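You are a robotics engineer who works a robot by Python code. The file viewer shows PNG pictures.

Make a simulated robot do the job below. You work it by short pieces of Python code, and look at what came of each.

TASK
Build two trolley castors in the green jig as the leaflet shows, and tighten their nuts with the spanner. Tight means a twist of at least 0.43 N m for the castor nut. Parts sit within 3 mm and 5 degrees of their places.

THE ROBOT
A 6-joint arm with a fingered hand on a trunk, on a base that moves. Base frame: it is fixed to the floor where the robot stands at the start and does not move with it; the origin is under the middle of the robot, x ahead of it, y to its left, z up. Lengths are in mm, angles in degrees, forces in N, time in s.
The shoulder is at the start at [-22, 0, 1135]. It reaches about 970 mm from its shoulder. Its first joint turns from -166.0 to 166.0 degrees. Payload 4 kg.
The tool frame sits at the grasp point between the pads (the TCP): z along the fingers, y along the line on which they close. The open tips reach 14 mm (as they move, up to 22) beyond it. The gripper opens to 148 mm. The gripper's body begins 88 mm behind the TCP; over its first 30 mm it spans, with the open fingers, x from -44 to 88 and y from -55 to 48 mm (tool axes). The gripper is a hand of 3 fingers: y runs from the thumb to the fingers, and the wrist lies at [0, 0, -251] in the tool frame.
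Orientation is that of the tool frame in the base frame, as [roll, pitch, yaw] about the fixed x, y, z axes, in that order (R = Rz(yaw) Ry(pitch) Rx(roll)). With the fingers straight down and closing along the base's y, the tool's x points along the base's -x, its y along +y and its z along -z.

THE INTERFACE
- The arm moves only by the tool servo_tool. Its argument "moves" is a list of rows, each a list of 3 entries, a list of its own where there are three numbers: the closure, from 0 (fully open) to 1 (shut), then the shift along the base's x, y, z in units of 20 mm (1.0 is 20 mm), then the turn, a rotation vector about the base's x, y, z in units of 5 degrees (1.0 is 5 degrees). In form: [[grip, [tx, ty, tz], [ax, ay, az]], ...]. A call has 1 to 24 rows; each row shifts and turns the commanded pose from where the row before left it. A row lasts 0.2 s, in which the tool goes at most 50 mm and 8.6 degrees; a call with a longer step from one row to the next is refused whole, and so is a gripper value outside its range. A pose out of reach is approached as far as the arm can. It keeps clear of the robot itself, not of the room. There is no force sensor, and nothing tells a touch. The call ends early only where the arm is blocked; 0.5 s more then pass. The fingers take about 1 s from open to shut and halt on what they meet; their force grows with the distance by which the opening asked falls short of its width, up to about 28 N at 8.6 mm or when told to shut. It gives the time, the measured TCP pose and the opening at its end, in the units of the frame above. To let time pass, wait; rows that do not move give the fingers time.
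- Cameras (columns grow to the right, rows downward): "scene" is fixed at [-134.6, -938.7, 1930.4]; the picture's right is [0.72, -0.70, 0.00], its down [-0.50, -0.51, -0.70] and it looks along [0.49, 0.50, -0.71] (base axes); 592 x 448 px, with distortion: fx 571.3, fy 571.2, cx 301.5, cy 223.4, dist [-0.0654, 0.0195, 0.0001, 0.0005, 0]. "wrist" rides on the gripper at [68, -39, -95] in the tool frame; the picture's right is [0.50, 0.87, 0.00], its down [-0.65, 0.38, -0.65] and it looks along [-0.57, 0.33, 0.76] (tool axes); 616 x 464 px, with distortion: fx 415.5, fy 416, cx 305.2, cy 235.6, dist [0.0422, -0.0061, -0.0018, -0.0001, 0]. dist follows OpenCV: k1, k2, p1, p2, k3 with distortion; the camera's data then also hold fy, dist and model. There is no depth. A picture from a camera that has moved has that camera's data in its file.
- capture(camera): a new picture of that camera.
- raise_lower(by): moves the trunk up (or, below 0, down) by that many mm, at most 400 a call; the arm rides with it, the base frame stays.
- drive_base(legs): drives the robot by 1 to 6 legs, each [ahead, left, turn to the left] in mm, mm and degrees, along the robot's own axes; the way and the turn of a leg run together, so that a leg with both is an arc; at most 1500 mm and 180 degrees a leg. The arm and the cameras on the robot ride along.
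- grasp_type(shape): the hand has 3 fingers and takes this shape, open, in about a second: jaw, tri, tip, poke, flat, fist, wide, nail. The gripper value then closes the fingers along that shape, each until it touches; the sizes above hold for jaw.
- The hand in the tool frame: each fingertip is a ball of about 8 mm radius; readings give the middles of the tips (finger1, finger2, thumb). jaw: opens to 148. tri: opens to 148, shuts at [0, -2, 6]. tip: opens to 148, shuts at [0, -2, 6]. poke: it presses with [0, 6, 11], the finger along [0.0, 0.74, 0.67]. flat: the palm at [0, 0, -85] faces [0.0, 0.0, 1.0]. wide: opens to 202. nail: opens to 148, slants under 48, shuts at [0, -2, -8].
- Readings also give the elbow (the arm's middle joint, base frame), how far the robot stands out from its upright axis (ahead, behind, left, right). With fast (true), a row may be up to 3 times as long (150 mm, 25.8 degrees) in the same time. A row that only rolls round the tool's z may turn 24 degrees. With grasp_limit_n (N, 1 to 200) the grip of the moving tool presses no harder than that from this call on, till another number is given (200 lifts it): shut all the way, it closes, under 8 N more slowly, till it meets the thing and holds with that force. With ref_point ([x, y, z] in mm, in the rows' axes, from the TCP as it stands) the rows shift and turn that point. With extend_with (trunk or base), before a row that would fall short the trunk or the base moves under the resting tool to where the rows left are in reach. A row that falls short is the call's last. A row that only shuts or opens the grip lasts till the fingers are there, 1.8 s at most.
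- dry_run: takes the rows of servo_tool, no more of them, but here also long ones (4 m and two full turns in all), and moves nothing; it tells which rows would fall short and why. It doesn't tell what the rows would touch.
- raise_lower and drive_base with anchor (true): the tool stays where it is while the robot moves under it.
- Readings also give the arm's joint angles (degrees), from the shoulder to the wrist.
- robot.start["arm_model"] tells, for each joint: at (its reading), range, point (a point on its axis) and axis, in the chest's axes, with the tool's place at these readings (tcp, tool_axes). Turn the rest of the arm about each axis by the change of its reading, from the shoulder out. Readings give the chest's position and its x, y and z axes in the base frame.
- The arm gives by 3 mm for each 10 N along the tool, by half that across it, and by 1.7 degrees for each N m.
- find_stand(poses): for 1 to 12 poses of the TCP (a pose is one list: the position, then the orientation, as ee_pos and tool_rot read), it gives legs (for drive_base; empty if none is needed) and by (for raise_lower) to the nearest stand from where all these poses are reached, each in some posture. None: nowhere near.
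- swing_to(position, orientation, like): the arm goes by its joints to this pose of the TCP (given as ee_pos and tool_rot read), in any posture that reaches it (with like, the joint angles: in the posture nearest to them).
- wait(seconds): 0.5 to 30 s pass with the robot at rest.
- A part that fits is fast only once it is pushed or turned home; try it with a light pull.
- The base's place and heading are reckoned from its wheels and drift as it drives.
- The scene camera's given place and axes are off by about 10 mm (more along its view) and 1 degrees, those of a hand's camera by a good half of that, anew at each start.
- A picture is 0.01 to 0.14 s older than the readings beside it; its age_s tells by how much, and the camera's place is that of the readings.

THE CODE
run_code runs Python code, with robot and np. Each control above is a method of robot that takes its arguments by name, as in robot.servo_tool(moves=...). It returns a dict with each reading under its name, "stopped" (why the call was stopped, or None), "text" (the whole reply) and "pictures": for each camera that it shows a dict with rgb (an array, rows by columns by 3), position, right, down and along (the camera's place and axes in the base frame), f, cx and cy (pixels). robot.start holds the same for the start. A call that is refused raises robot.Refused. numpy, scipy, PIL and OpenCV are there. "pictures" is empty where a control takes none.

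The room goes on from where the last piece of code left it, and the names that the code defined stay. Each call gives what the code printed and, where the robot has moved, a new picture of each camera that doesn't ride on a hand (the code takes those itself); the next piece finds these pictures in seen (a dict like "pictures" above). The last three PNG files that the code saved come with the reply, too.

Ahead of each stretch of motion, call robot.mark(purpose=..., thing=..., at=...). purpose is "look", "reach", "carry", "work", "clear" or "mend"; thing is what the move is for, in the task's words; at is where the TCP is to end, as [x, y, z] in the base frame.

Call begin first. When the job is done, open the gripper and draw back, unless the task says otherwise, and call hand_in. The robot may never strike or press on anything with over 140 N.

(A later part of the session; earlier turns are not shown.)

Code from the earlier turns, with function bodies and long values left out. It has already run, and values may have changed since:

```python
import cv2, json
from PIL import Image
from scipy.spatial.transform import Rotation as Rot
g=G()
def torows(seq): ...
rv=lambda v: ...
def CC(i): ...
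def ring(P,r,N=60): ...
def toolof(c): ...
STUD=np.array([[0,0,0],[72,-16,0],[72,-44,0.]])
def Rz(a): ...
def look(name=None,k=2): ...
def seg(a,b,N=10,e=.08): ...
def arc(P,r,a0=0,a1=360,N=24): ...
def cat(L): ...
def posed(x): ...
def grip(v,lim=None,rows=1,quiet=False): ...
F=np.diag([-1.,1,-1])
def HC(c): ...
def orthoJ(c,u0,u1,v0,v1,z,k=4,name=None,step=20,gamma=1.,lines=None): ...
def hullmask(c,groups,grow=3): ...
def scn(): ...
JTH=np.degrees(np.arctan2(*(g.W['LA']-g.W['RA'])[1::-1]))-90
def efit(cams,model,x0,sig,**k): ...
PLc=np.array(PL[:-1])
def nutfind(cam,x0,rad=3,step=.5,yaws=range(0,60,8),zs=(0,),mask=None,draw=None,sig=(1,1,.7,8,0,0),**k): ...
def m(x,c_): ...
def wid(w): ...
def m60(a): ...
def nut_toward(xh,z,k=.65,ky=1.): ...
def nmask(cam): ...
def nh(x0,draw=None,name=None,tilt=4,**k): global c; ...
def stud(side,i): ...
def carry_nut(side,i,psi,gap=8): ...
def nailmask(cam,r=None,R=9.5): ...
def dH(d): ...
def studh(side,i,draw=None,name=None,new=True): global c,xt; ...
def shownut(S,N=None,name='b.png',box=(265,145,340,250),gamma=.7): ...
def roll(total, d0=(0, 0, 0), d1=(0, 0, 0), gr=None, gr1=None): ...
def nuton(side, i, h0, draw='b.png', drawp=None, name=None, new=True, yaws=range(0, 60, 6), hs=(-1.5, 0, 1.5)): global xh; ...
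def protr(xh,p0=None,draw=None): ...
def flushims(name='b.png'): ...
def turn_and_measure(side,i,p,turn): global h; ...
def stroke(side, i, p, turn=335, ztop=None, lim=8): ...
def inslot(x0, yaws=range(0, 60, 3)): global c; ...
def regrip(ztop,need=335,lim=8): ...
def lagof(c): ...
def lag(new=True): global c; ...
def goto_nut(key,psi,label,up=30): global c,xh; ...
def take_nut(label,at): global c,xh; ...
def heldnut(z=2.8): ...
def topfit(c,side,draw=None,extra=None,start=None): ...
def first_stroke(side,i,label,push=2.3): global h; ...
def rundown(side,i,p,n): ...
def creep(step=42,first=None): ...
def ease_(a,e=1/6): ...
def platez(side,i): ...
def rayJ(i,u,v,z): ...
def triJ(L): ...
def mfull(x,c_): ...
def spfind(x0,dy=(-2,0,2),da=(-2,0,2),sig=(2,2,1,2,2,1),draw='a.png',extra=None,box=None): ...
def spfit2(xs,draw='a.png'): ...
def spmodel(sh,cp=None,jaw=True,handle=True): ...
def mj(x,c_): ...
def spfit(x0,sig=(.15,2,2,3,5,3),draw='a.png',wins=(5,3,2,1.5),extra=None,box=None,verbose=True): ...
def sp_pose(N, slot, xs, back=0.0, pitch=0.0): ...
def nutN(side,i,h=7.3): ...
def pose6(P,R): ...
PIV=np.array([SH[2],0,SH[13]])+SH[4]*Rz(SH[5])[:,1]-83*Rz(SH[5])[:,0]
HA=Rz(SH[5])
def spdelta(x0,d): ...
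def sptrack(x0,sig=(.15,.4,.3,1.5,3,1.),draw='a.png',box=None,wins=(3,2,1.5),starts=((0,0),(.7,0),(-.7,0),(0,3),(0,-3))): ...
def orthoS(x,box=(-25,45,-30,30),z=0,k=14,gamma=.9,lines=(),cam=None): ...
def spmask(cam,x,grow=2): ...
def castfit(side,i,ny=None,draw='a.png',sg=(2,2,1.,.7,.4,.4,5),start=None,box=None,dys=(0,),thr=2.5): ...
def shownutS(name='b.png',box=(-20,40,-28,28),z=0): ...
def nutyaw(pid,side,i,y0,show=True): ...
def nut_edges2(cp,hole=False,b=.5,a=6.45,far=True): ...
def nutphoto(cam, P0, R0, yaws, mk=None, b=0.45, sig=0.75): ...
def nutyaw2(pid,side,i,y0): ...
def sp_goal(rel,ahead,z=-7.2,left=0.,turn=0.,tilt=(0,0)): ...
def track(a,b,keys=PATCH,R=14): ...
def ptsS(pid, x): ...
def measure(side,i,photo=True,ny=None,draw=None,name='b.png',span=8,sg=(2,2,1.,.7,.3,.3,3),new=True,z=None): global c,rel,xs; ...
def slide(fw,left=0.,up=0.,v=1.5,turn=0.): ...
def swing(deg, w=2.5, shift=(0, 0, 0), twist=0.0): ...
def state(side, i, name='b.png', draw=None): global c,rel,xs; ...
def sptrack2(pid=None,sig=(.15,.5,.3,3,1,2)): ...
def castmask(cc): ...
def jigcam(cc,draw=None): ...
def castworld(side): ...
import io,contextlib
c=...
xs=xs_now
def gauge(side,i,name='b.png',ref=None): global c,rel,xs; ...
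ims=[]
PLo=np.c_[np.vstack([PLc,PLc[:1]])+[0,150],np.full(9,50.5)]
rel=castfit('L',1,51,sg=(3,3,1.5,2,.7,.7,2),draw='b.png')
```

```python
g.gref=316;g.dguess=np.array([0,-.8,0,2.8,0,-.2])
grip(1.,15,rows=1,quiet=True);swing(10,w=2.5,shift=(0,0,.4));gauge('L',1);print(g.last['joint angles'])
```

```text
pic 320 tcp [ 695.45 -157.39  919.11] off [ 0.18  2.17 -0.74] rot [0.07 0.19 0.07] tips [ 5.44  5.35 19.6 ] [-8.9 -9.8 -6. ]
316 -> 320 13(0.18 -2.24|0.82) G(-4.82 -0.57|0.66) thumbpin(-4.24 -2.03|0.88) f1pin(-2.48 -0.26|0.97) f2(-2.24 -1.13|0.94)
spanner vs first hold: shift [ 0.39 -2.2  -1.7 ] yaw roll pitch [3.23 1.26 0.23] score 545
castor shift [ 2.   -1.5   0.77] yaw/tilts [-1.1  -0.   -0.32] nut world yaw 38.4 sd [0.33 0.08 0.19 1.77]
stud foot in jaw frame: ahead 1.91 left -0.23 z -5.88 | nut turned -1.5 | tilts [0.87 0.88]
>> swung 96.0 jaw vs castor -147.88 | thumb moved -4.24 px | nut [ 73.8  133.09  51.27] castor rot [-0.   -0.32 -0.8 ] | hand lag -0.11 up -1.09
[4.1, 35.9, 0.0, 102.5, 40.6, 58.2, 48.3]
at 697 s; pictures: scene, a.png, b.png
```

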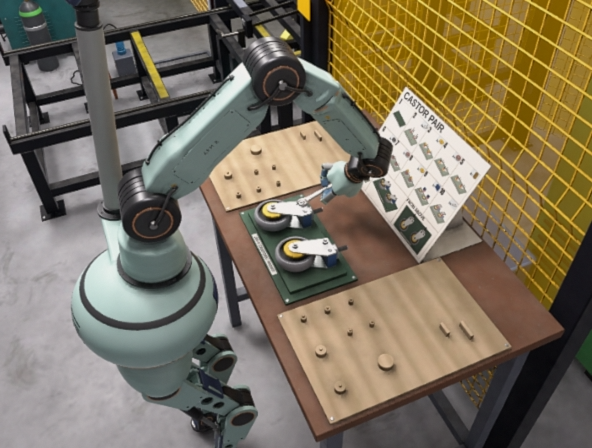

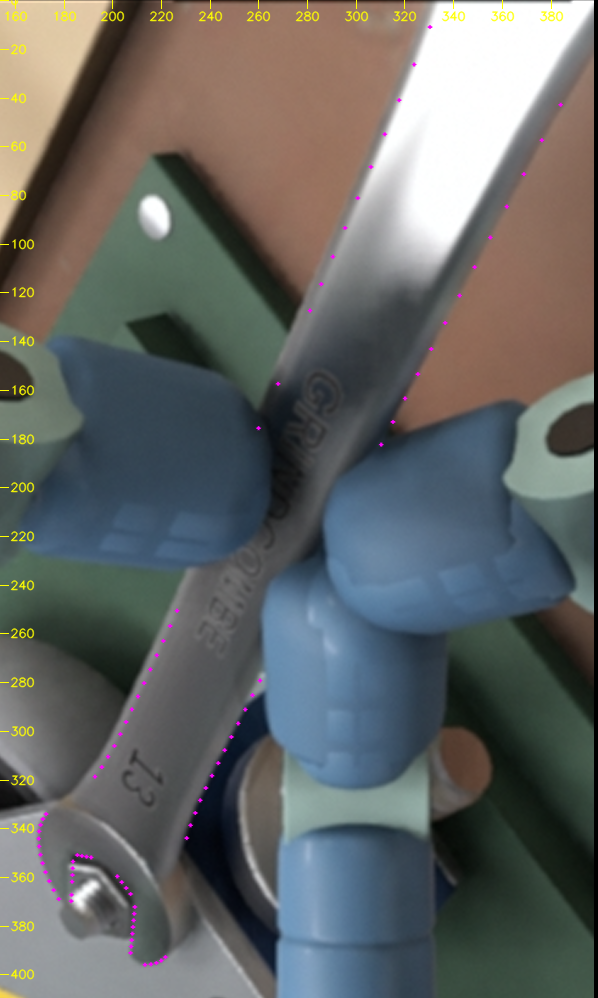

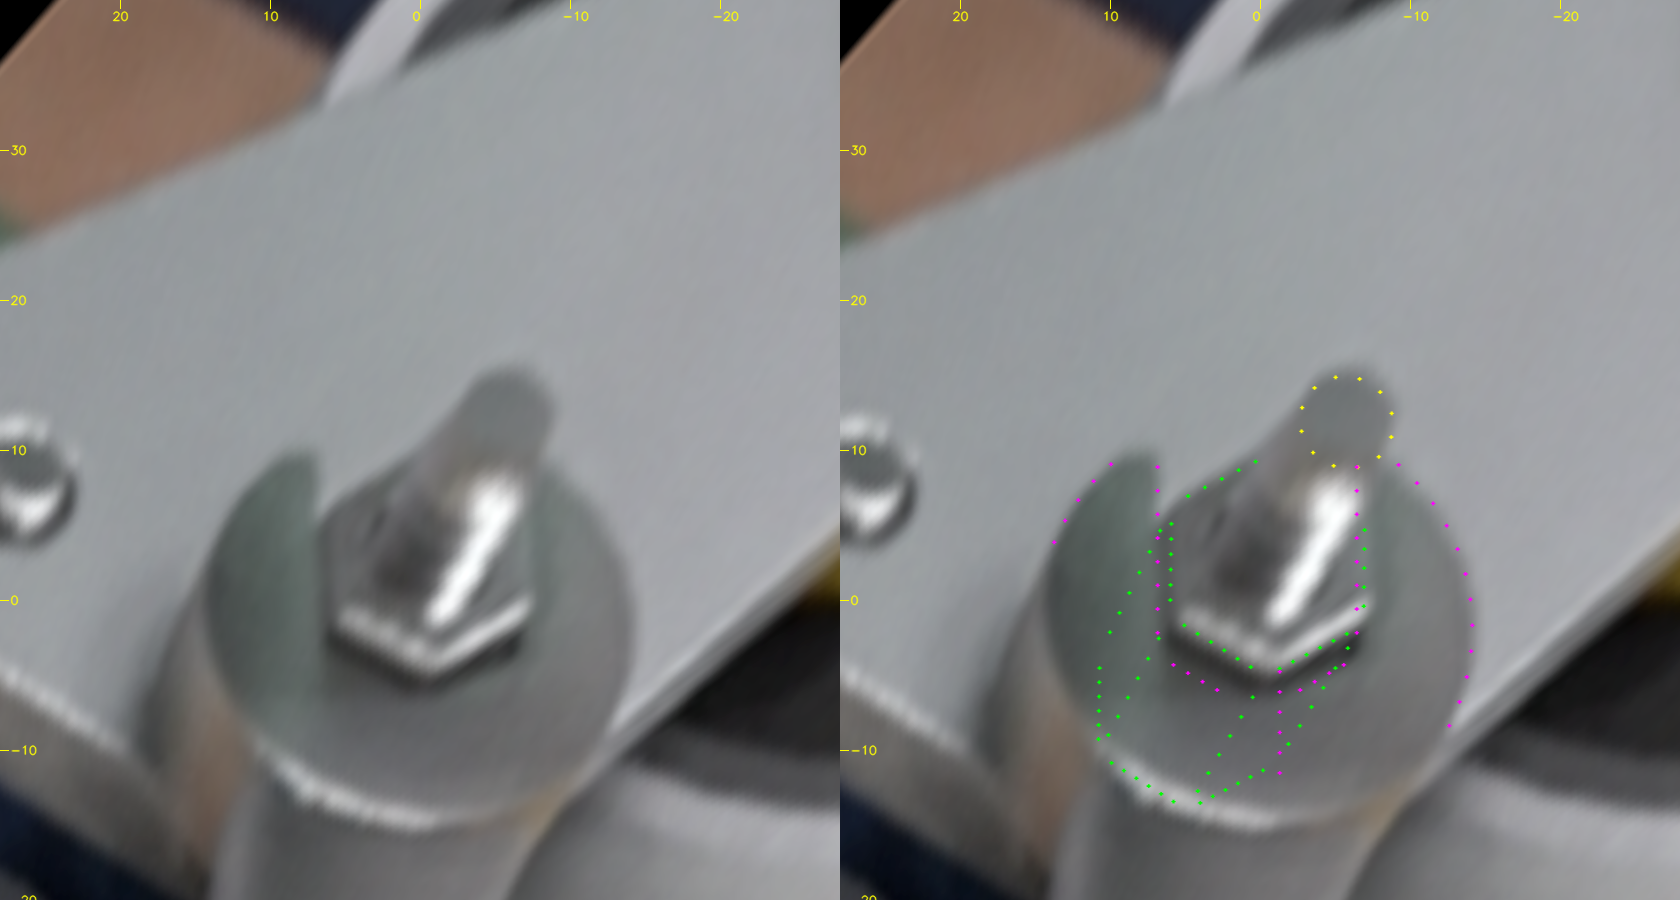

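```python
def platefit2(cc,side,xs_=None,draw=None,mk=None):
    # top plate alone, in the jig frame
    x0=np.array(g.top[side],float);P0,R0=posed(x0);cp=R0.T@(cc['position']-P0);cam=HC(cc)
    if mk is None: mk=nailmask(cam,np.array([6.7,6.2,19.4]),10.5)|spmask(cam,xs_,3)
    nutpts=lambda j:P0+np.vstack([ring(STUD[j]+[0,0,z],r) for z,r in ((0,7.6),(6.5,7.6),(11.4,3.5))])@R0.T
    mk=mk|hullmask(cc,[nutpts(0),nutpts(1)],3);Lz=[arc(STUD[2],4.5,N=12)];n=len(PLc)
    for j in range(n):
        a,b=np.r_[PLc[j],0],np.r_[PLc[(j+1)%n],0];L=np.linalg.norm(b-a);t=(b-a)/L;nn=np.array([t[1],-t[0],0]);N=max(3,int(L/2.5));e=min(.2,2/L);dz=np.array([0,0,.3]);Lz.append(seg(a-dz,b-dz,N,e))
        if (cp-a)@nn>25: Lz.append(seg(a-[0,0,4],b-[0,0,4],N,e))
    p,T=cat(Lz)
    def m(d,c_):
        R=R0@rv([d[4],d[5],d[3]]);return c_,P0+R0@(np.array(d[:3])+STUD[1])+(p-STUD[1])@R.T,T@R.T
    best=None
    for a in (0,-1,-2,-3):
        d=efit([cc],m,[0,0,.5,a,0,0],(1.5,1.5,.3,2,.15,.15),wins=(4,3,2,1.5),masks=[mk],verbose=False)
        if best is None or g.score>best[0]: best=(g.score,d)
    return efit([cc],m,best[1],(1.5,1.5,.3,2,.15,.15),wins=(1.5,),masks=[mk],draw=draw,verbose=False)
for pid in range(304,321):
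    cc=CC(pid);d=platefit2(cc,'L',xs if pid>315 else g.ref[1],draw='a.png' if pid==320 else None);print(pid,d)
for pid in (274,277,278,279,280,291,292,293,294):
    cc=CC(pid);d=platefit2(cc,'R',mk=nailmask(HC(cc),np.full(3,19. if pid in(274,280,291,294) else 12.),10.5));print(pid,d)
```

```text
304 [ 0.36  0.85  1.67 -1.13 -0.59  0.13]
305 [ 0.42  1.05  1.57 -1.15 -0.51  0.15]
306 [ 0.49  0.91  1.6  -1.22 -0.54  0.15]
307 [ 0.54  0.67  1.6  -1.35 -0.46  0.15]
308 [ 0.7   0.43  1.43 -1.47 -0.39  0.15]
309 [ 0.79 -0.31  1.52 -1.51 -0.44  0.07]
310 [ 1.   -0.19  1.52 -1.75 -0.51  0.16]
311 [ 1.31  0.31  1.35 -1.44 -0.43  0.17]
312 [ 1.42  0.38  1.63 -1.53 -0.53  0.13]
313 [ 1.77  0.47  1.49 -2.05 -0.47  0.09]
314 [ 1.99 -0.15  1.24 -2.25 -0.37 -0.02]
315 [ 2.6  -0.42  1.64 -2.92 -0.17  0.13]
316 [ 2.2  -1.32  0.75 -3.01 -0.18  0.33]
317 [ 2.4  -1.06  0.87 -2.87 -0.28  0.36]
318 [ 2.41 -1.32  0.77 -2.79 -0.26  0.36]
319 [ 2.33 -1.49  0.7  -2.75 -0.29  0.38]
320 [ 2.26 -1.93  0.87 -2.55 -0.03  0.21]
274 [-1.28 -0.17  1.11 -0.69  0.1  -0.31]
277 [-0.87  0.07  0.51 -1.94  0.01  0.21]
278 [-1.25 -0.46  0.46 -1.8   0.21  0.19]
279 [-0.33  0.55  0.04 -0.66 -0.06  0.22]
280 [-0.44 -0.17  0.99 -0.98 -0.   -0.1 ]
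291 [-0.63  0.33  0.23 -0.13 -0.01  0.22]
292 [ 0.18 -0.78  0.61 -0.91  0.08 -0.01]
293 [-0.96 -0.57  0.56 -0.81  0.06  0.1 ]
294 [-1.56 -0.13  0.29 -0.6   0.16  0.07]
at 697 s; pictures: a.png
```

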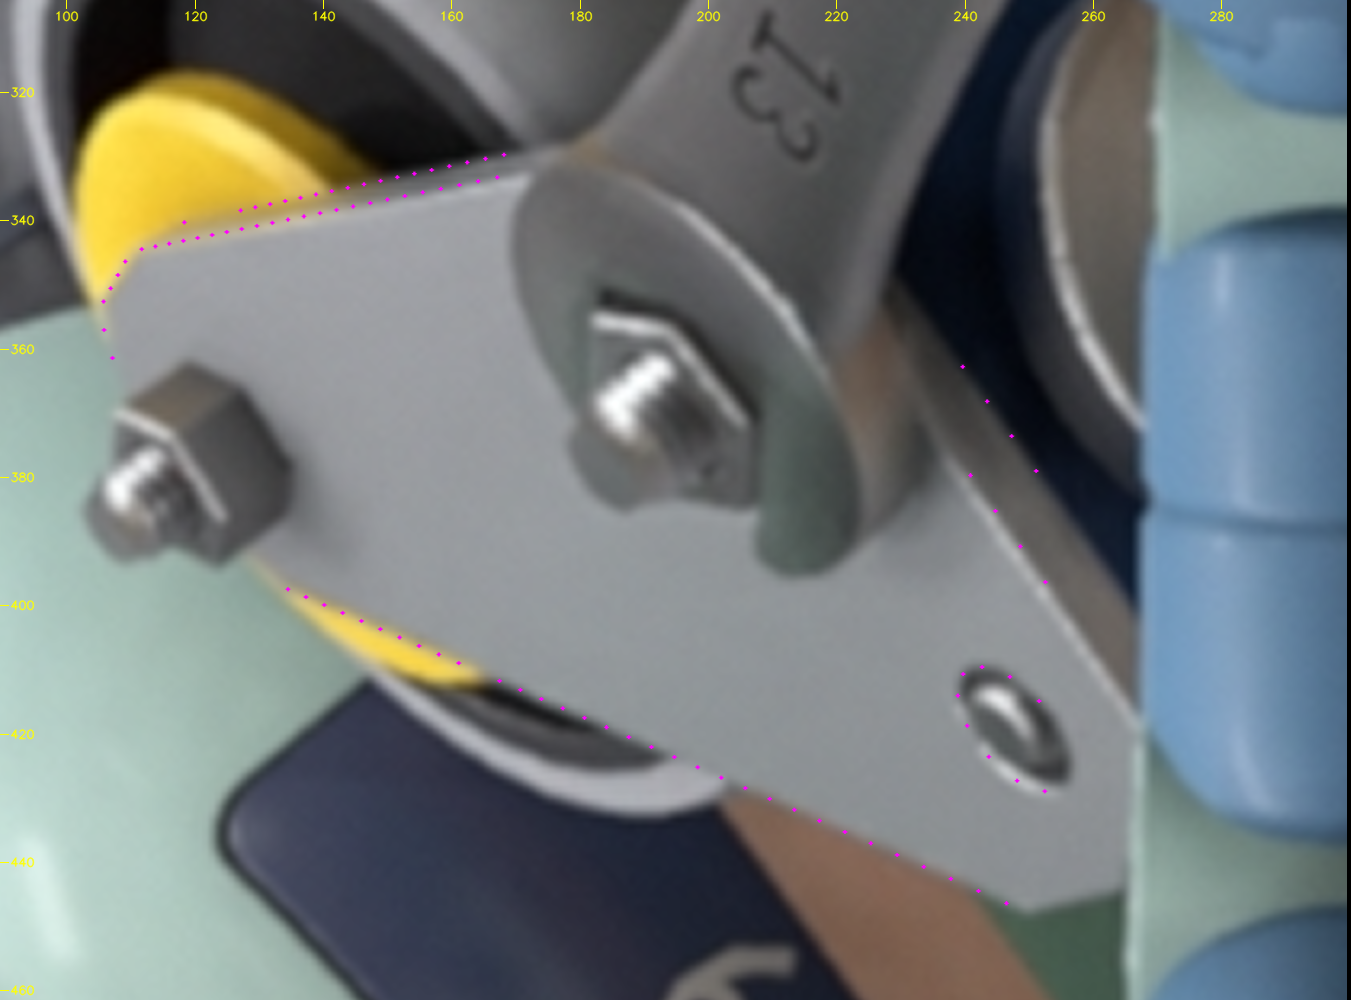

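```python
g.gref=319;g.dguess=np.array([0,-3,0,4.5,0,-.2])
grip(1.,8,rows=1,quiet=True);swing(5,w=1.7);t=gauge('L',1);track(303,c['id'],['thumbpin','f1pin','f2'],R=22);print(g.last['fingertips'],g.last['width'])
```

```text
pic 321 tcp [ 694.67 -162.78  917.49] off [ 1.18  3.99 -2.35] rot [-0.12  0.13 -0.2 ] tips [ 6.65  5.35 20.1 ] [-8.9 -9.8 -4.8]
319 -> 321 13(2.45 0.33|0.83) G(0.30 0.26|0.85) thumbpin(0.66 0.36|0.97) f1pin(0.46 0.16|0.98) f2(1.03 0.07|0.95)
spanner vs first hold: shift [ 0.   -1.35  1.98] yaw roll pitch [3.95 0.21 2.06] score 521
castor shift [ 2.5  -1.96  1.17] yaw/tilts [-1.16 -0.07 -0.57] nut world yaw 36.4 sd [0.39 0.08 0.22 1.79]
stud foot in jaw frame: ahead 1.59 left -0.04 z -5.60 | nut turned 0.6 | tilts [ 1.26 -1.13]
>> swung 101.0 jaw vs castor -151.92 | thumb moved 0.66 px | nut [ 74.29 132.63  51.67] castor rot [-0.07 -0.57 -0.86] | hand lag 1.73 up -1.47
303 -> 321 thumbpin(-6.70 -3.79|0.90) f1pin(-2.32 -1.81|0.95) f2(-1.65 -1.53|0.87)
[[6.6, 0.8, -8.9], [-5.0, 1.9, -9.8], [0.4, -20.1, -4.8]] 5.7
at 699 s; pictures: scene, a.png, b.png
```

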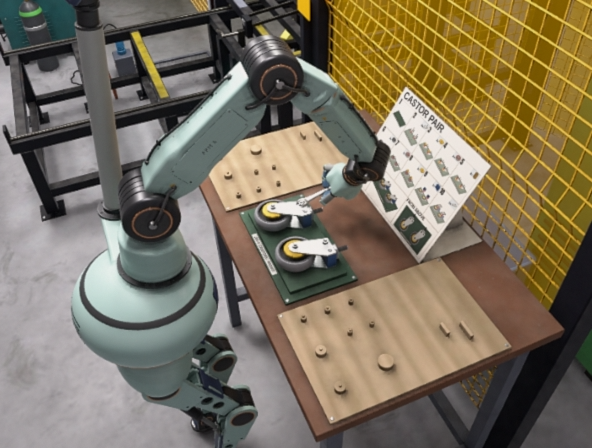

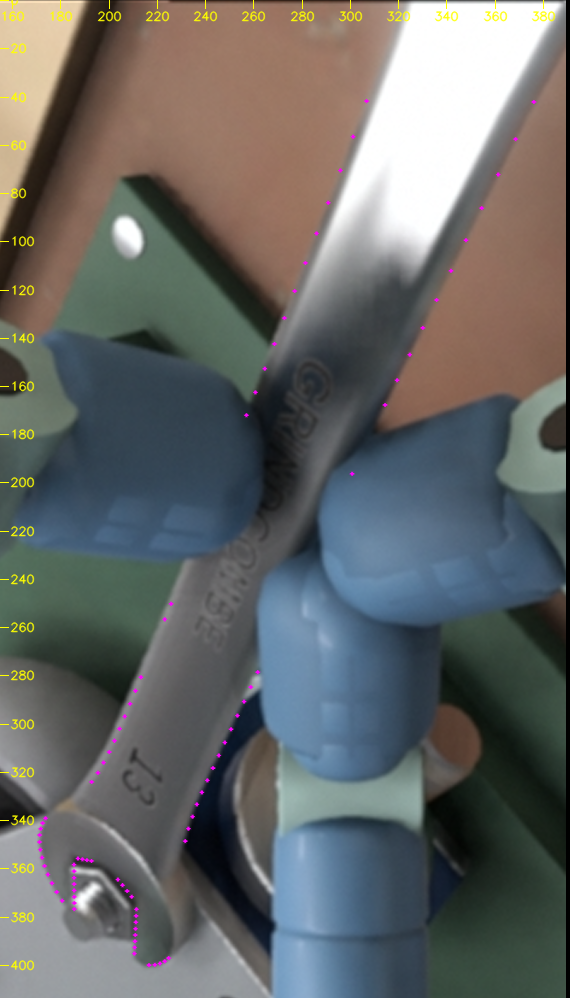

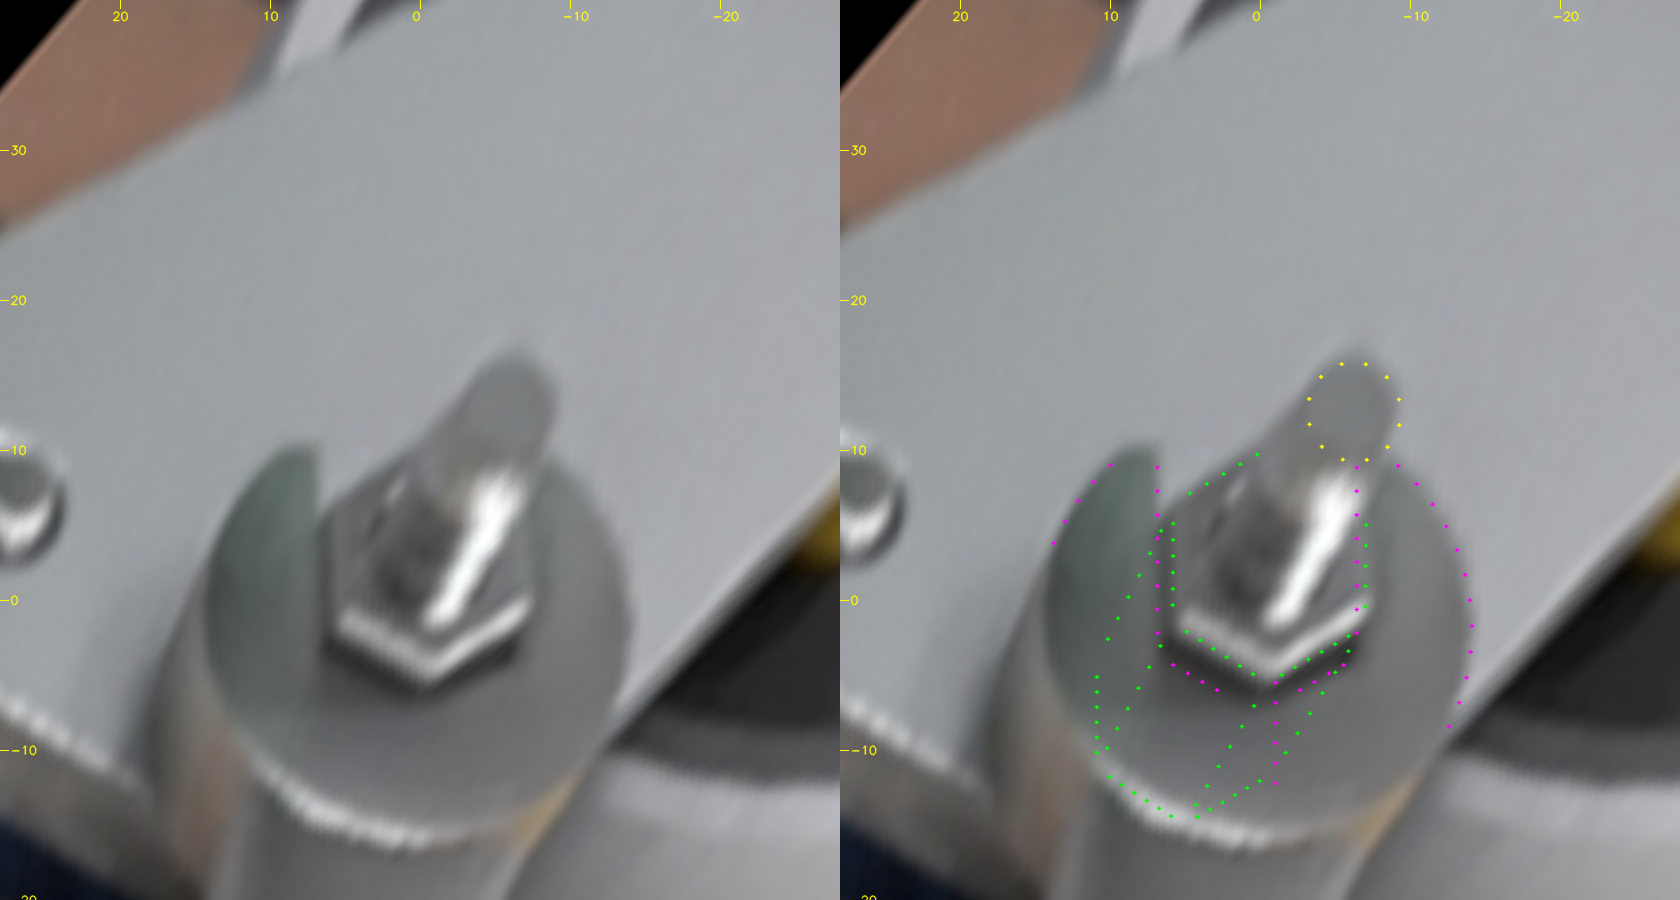

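```python
g.gref=321;g.dguess=np.array([0,-3.5,0,5.,0,-.2])
grip(1.,6,rows=1,quiet=True);swing(4,w=1.4);t=gauge('L',1);track(303,c['id'],['thumbpin','f1pin','f2'],R=28);print(g.last['fingertips'],g.last['width'])
```

```text
pic 322 tcp [ 693.01 -167.43  916.57] off [ 1.38  4.98 -3.28] rot [ 0.19  0.25 -0.23] tips [ 6.65  6.32 20.4 ] [-8.9 -8.8 -4.7]
321 -> 322 13(-1.32 1.17|0.93) G(-3.88 -3.82|0.86) thumbpin(-4.08 -1.84|0.99) f1pin(-0.87 -0.57|0.97) f2(-1.84 0.29|0.95)
spanner vs first hold: shift [ 0.27 -3.4  -0.91] yaw roll pitch [ 5.9   1.43 -0.57] score 547
castor shift [ 3.21 -1.65  1.53] yaw/tilts [-1.08  0.03 -0.47] nut world yaw 34.2 sd [0.35 0.07 0.19 1.75]
stud foot in jaw frame: ahead 0.35 left 0.41 z -5.00 | nut turned 0.7 | tilts [1.06 1.94]
>> swung 105.0 jaw vs castor -154.32 | thumb moved -4.08 px | nut [ 75.01 132.95  52.03] castor rot [ 0.04 -0.47 -0.78] | hand lag 2.48 up -3.34
303 -> 322 thumbpin(-10.83 -5.63|0.88) f1pin(-3.65 -2.08|0.94) f2(-3.47 -1.23|0.88)
[[6.6, 0.8, -8.9], [-6.0, 2.0, -8.8], [-0.3, -20.4, -4.7]] 6.5
at 700 s; pictures: scene, a.png, b.png
```

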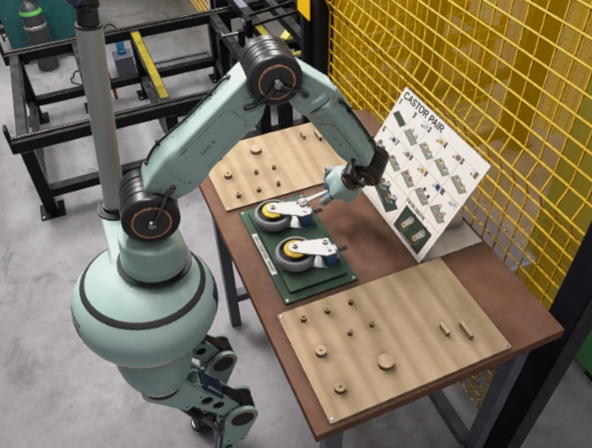

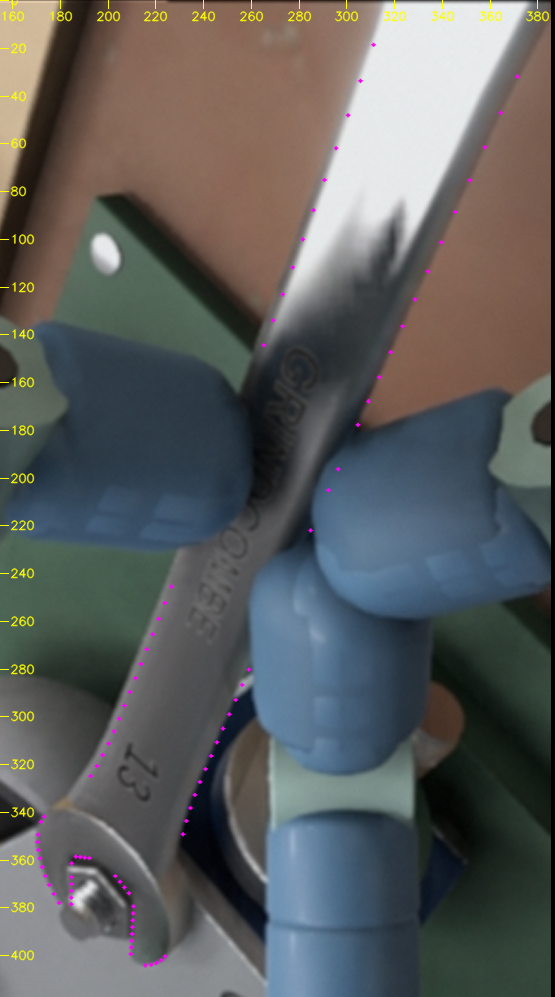

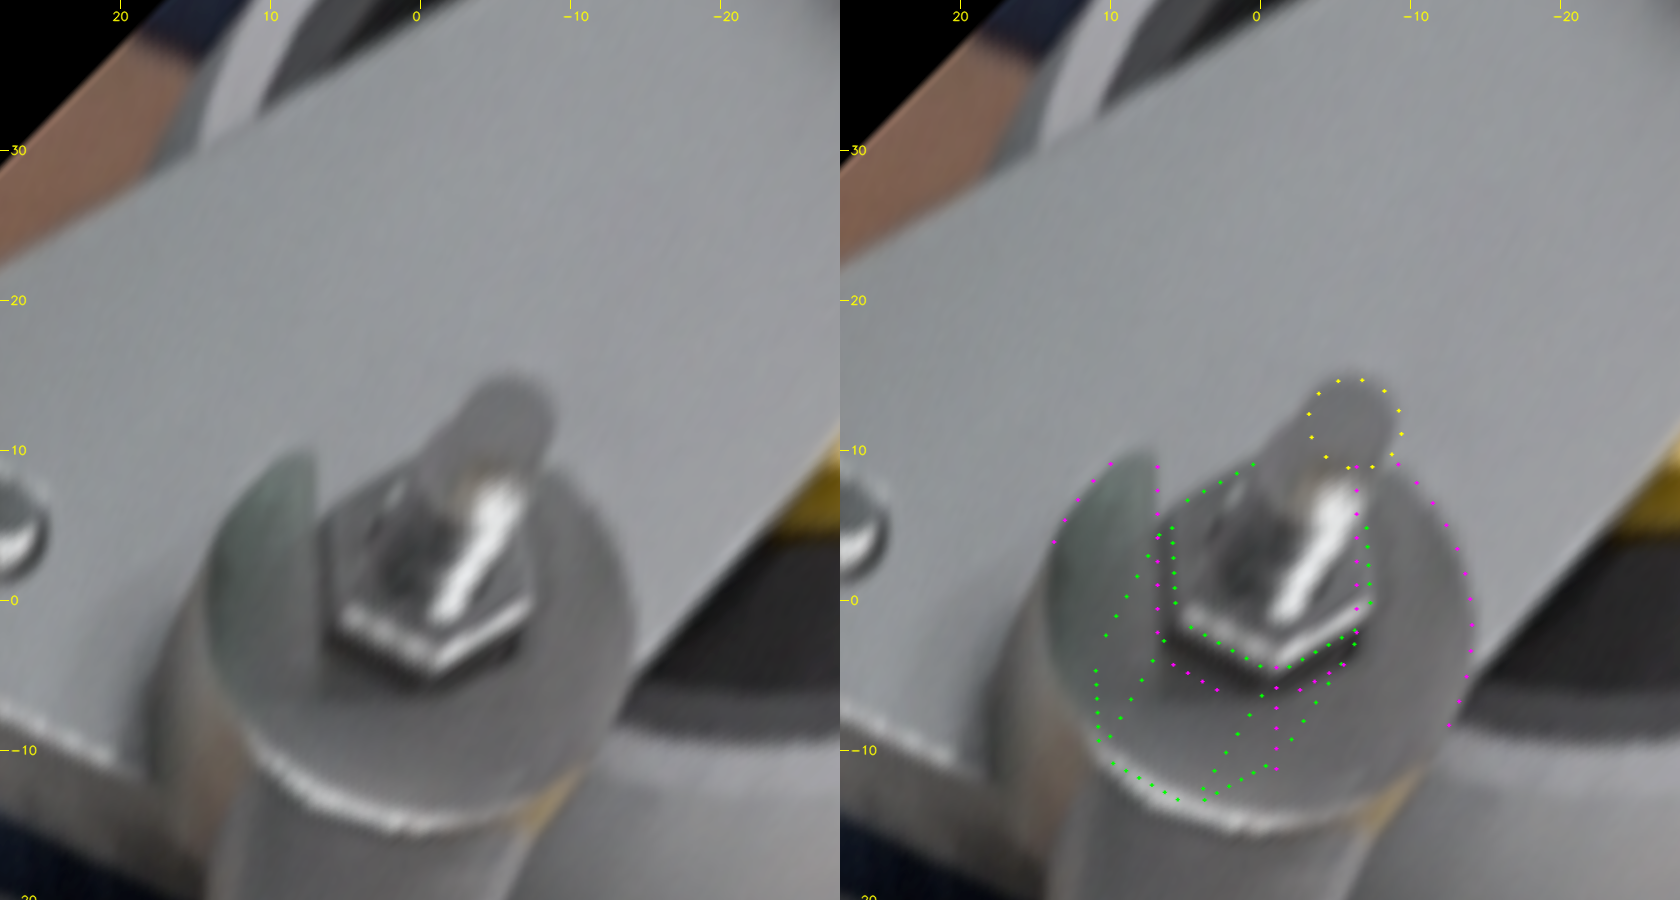

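```python
g.gref=322;g.dguess=np.array([0,-4.5,0,6.5,0,-.2])
swing(3,w=1.,shift=(0,0,.6));t=gauge('L',1);track(303,c['id'],['thumbpin','f1pin','f2'],R=34);print(g.last['fingertips'],g.last['width'])
```

```text
pic 323 tcp [ 692.17 -174.82  918.44] off [ 2.2   1.73 -2.  ] rot [ 0.07  0.32 -0.14] tips [ 6.8   7.02 19.5 ] [-10.   -9.2  -6. ]
322 -> 323 13(0.86 -3.62|0.94) G(3.15 4.97|0.82) thumbpin(3.01 1.68|0.97) f1pin(1.32 1.36|0.97) f2(1.28 0.86|0.97)
spanner vs first hold: shift [ 0.08 -4.21  0.7 ] yaw roll pitch [6.13 3.55 1.04] score 423
castor shift [ 2.86 -2.22  1.46] yaw/tilts [-1.01  0.17 -0.43] nut world yaw 29.6 sd [0.31 0.07 0.17 1.51]
stud foot in jaw frame: ahead 1.12 left -1.76 z -6.69 | nut turned -1.2 | tilts [-1.75  1.22]
>> swung 108.0 jaw vs castor -157.10 | thumb moved 3.01 px | nut [ 74.65 132.37  51.96] castor rot [ 0.17 -0.43 -0.71] | hand lag 0.12 up -1.84
303 -> 323 thumbpin(-7.86 -3.99|0.92) f1pin(-2.38 -0.97|0.94) f2(-2.07 -0.37|0.91)
[[6.4, 2.3, -10.0], [-6.6, 2.4, -9.2], [-0.1, -19.5, -6.0]] 6.4
at 701 s; pictures: scene, a.png, b.png
```

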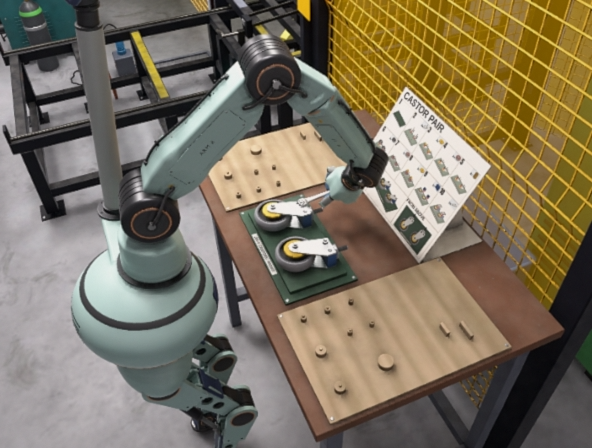

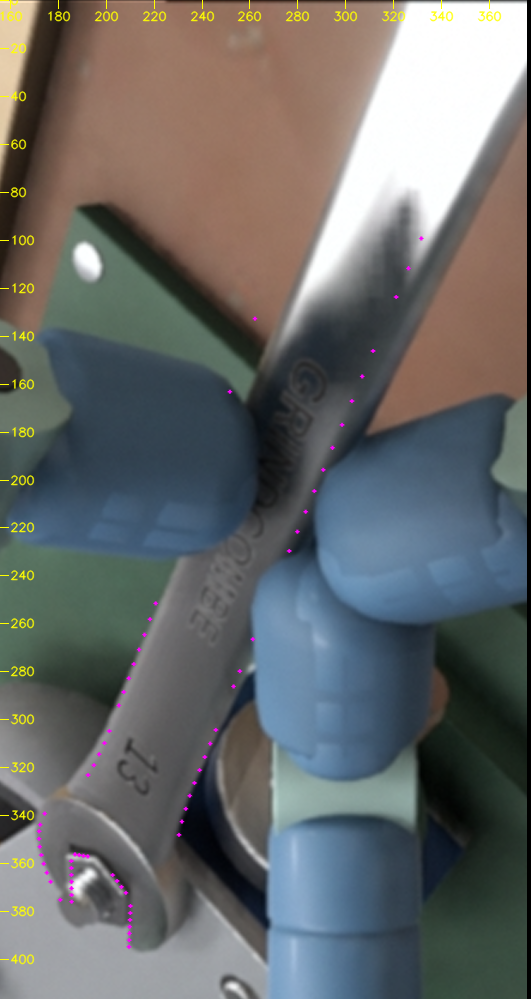

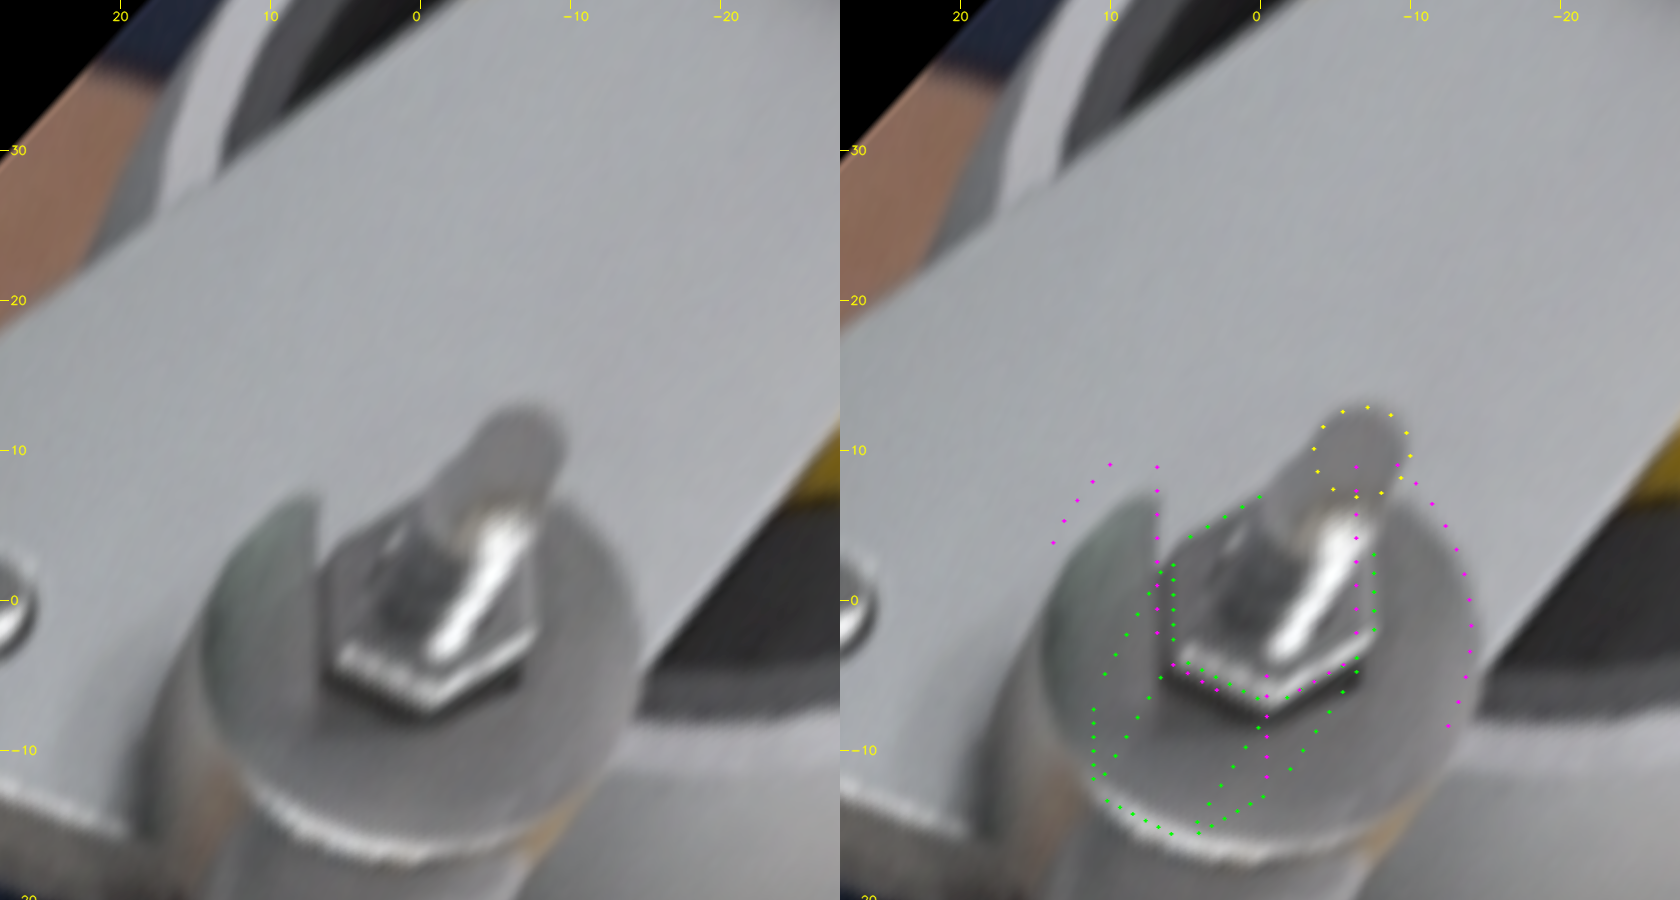

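```python
g.gref=323;g.dguess=np.array([0,-3.,0,5.,0,-.2])
grip(1.,4,rows=1,quiet=True);swing(3.5,w=.9,shift=(0,0,.3));t=gauge('L',1);track(303,c['id'],['thumbpin','f1pin','f2'],R=40);print(g.last['fingertips'],g.last['width'])
```

```text
pic 324 tcp [ 689.01 -176.73  918.6 ] off [ 1.24  4.53 -2.14] rot [ 0.08  0.19 -0.04] tips [ 6.8   7.02 19.41] [-10.   -9.2  -4.9]
323 -> 324 13(1.95 0.70|0.95) G(0.05 -1.20|0.86) thumbpin(0.74 -0.16|0.97) f1pin(2.99 -0.58|0.96) f2(0.70 0.44|0.96)
spanner vs first hold: shift [-0.09 -2.33 -0.09] yaw roll pitch [ 4.41 -9.34 -0.42] score 531
castor shift [ 3.58 -2.3   1.37] yaw/tilts [-2.09 -0.38 -0.21] nut world yaw 23.4 sd [0.39 0.08 0.22 1.75]
stud foot in jaw frame: ahead 0.59 left 1.57 z -6.58 | nut turned -2.1 | tilts [11.34 -1.77]
>> swung 111.5 jaw vs castor -161.50 | thumb moved 0.74 px | nut [ 75.38 132.29  51.87] castor rot [-0.38 -0.21 -1.79] | hand lag 1.21 up -2.28
303 -> 324 thumbpin(-7.14 -4.18|0.89) f1pin(0.11 -1.25|0.94) f2(-1.37 0.08|0.90)
[[6.4, 2.3, -10.0], [-6.6, 2.4, -9.2], [-0.5, -19.4, -4.9]] 6.6
at 703 s; pictures: scene, a.png, b.png
```

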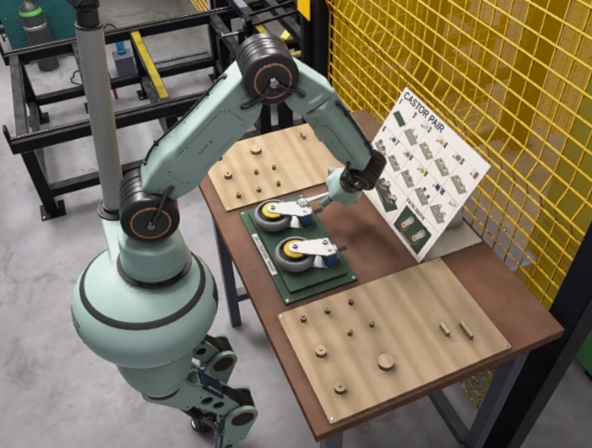

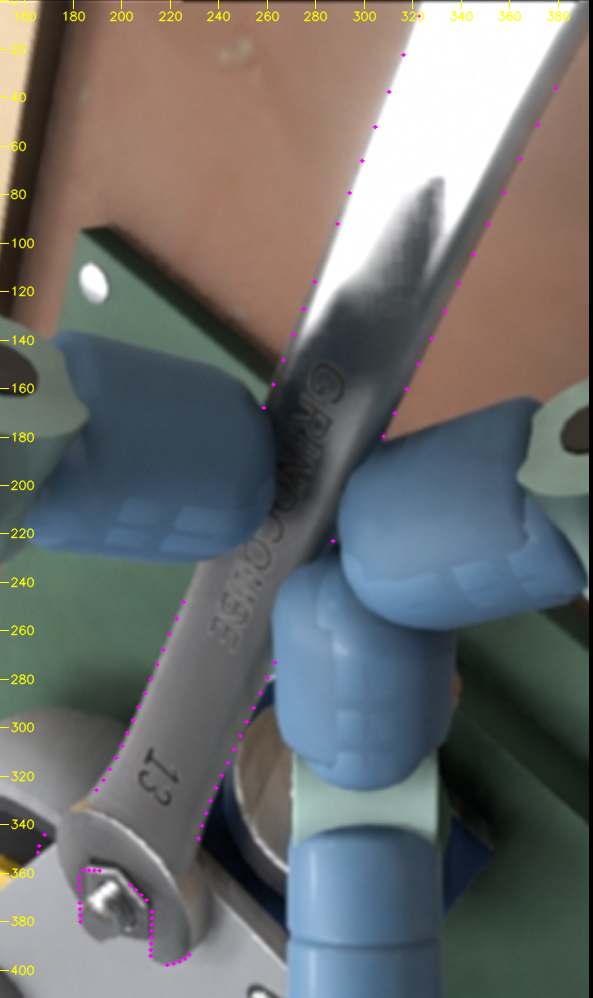

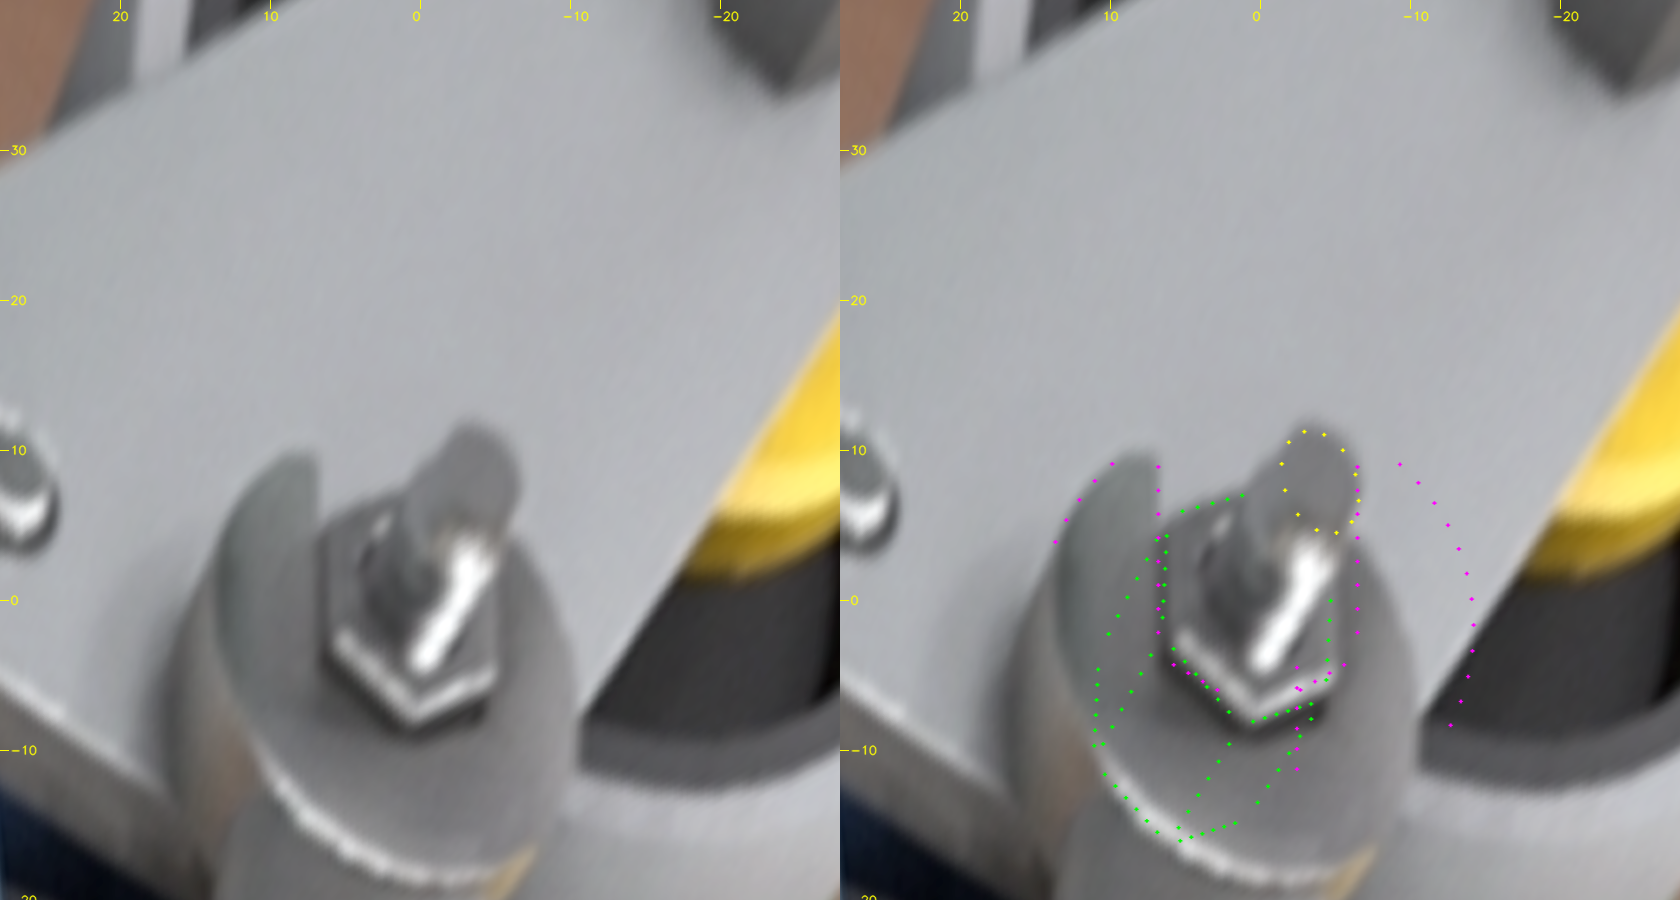

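```python
def gauge(side,i,name='b.png',draw='a.png'):
    global c,xs,rel
    c=look();e0=g.off.copy();c=jigcam(c);t=track(303,c['id'],['thumbpin','f1pin','f2'],R=30)
    best=None
    for dy,da in ((0,0),(.8,-1),(-.8,1),(0,1.5),(0,-1.5)):
        with contextlib.redirect_stdout(io.StringIO()): x=sptrack(pose6(*spdelta(g.ref[1],g.dguess+[0,dy,0,da,0,0])),sig=(.15,1.,.4,1.5,.7,1.),draw=None,wins=(4,3,2,1.5),starts=((0,0),))
        if best is None or g.score>best[0]: best=(g.score,x)
    xs=sptrack(best[1],sig=(.15,1.,.4,1.5,.7,1.),draw=draw,wins=(2,1.5),starts=((0,0),))
    P0,R0=posed(g.ref[1]);P,R=posed(xs);Rh=R0@HA;g.dguess=np.r_[0,(Rh.T@(P+R@PIV-P0-R0@PIV))[1],0,np.degrees(Rot.from_matrix(Rh.T@R@HA).as_rotvec())[[2,0,1]]*[1,.5,.5]]
    Rw=toolof(c)[1]@F@R;sl=np.degrees(np.arctan2(Rw[1,0],Rw[0,0]));rel=castfit(side,i,(sl+30)%60,sg=(3,3,1.5,2,.7,.7,2),draw=None);shownutS(name)
    Sj,Rj=castworld(side);Pt,Rt=toolof(c);e=Pt-g.P;hx=Rw@HA;e2=np.array(g.last['ee_pos'])-g.P;lagj=-(e-[.9,1.3,0])@hx[:,1];lagr=-(.5*(e0-[.63,.7,0])+.5*(e2-[-1.3,.7,0]))@hx[:,1]
    print('>> swung %.1f jaw azimuth %.1f | thumb %.1f px | nut'%(g.swung,(sl-JTH)%360,t['thumbpin'][0]),Sj,'castor rot',np.degrees(Rot.from_matrix(Rj).as_rotvec()),'| hand lag jig %.2f readings %.2f up %.2f'%(lagj,lagr,e[2]),g.last['joint angles']);return lagj,lagr
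seq=[(g.piv+Rz(-a)@(g.P-g.piv),Rz(-a)@g.R,1.) for a in np.arange(5,56,5)];print(robot.dry_run(moves=torows(seq))['text'])
g.dguess=np.array([0,-1.8,0,3.8,0,0.])
grip(1.,13,rows=1,quiet=True);swing(10,w=2.5,shift=(0,0,.3));gauge('L',1)
```

```text
every row is in reach
fingertips at the last pose, as now bent (base frame): [[618.0, -234.0, 925.0], [615.0, -222.0, 926.0], [637.0, -226.0, 935.0]]
pic 325 tcp [ 682.2  -190.07  917.37] off [ 2.24  3.79 -3.67] rot [ 0.04  0.25 -0.05] tips [ 5.71  5.9  19.41] [-9.1 -8.9 -4.9]
303 -> 325 thumbpin(-7.46 -4.17|0.81) f1pin(-3.83 -1.17|0.95) f2(-2.06 -1.52|0.87)
spanner vs first hold: shift [ 0.18 -2.6  -0.1 ] yaw roll pitch [5.33 2.03 0.58] score 504
castor shift [ 0.11 -1.01 -0.52] yaw/tilts [-2.1  -1.68  0.91] nut world yaw 13.6 sd [0.41 0.18 0.25 1.97]
stud foot in jaw frame: ahead 2.89 left -0.95 z -7.18 | nut turned -2.9 | tilts [ 1.32 -0.55]
>> swung 121.5 jaw azimuth 188.0 | thumb -7.5 px | nut [ 71.9  133.57  49.98] castor rot [-1.68  0.9  -1.8 ] | hand lag jig 3.33 readings 3.65 up -3.51 [10.2, 30.3, 0.0, 115.4, 56.9, 46.5, 49.8]
at 705 s; pictures: scene, a.png, b.png
```

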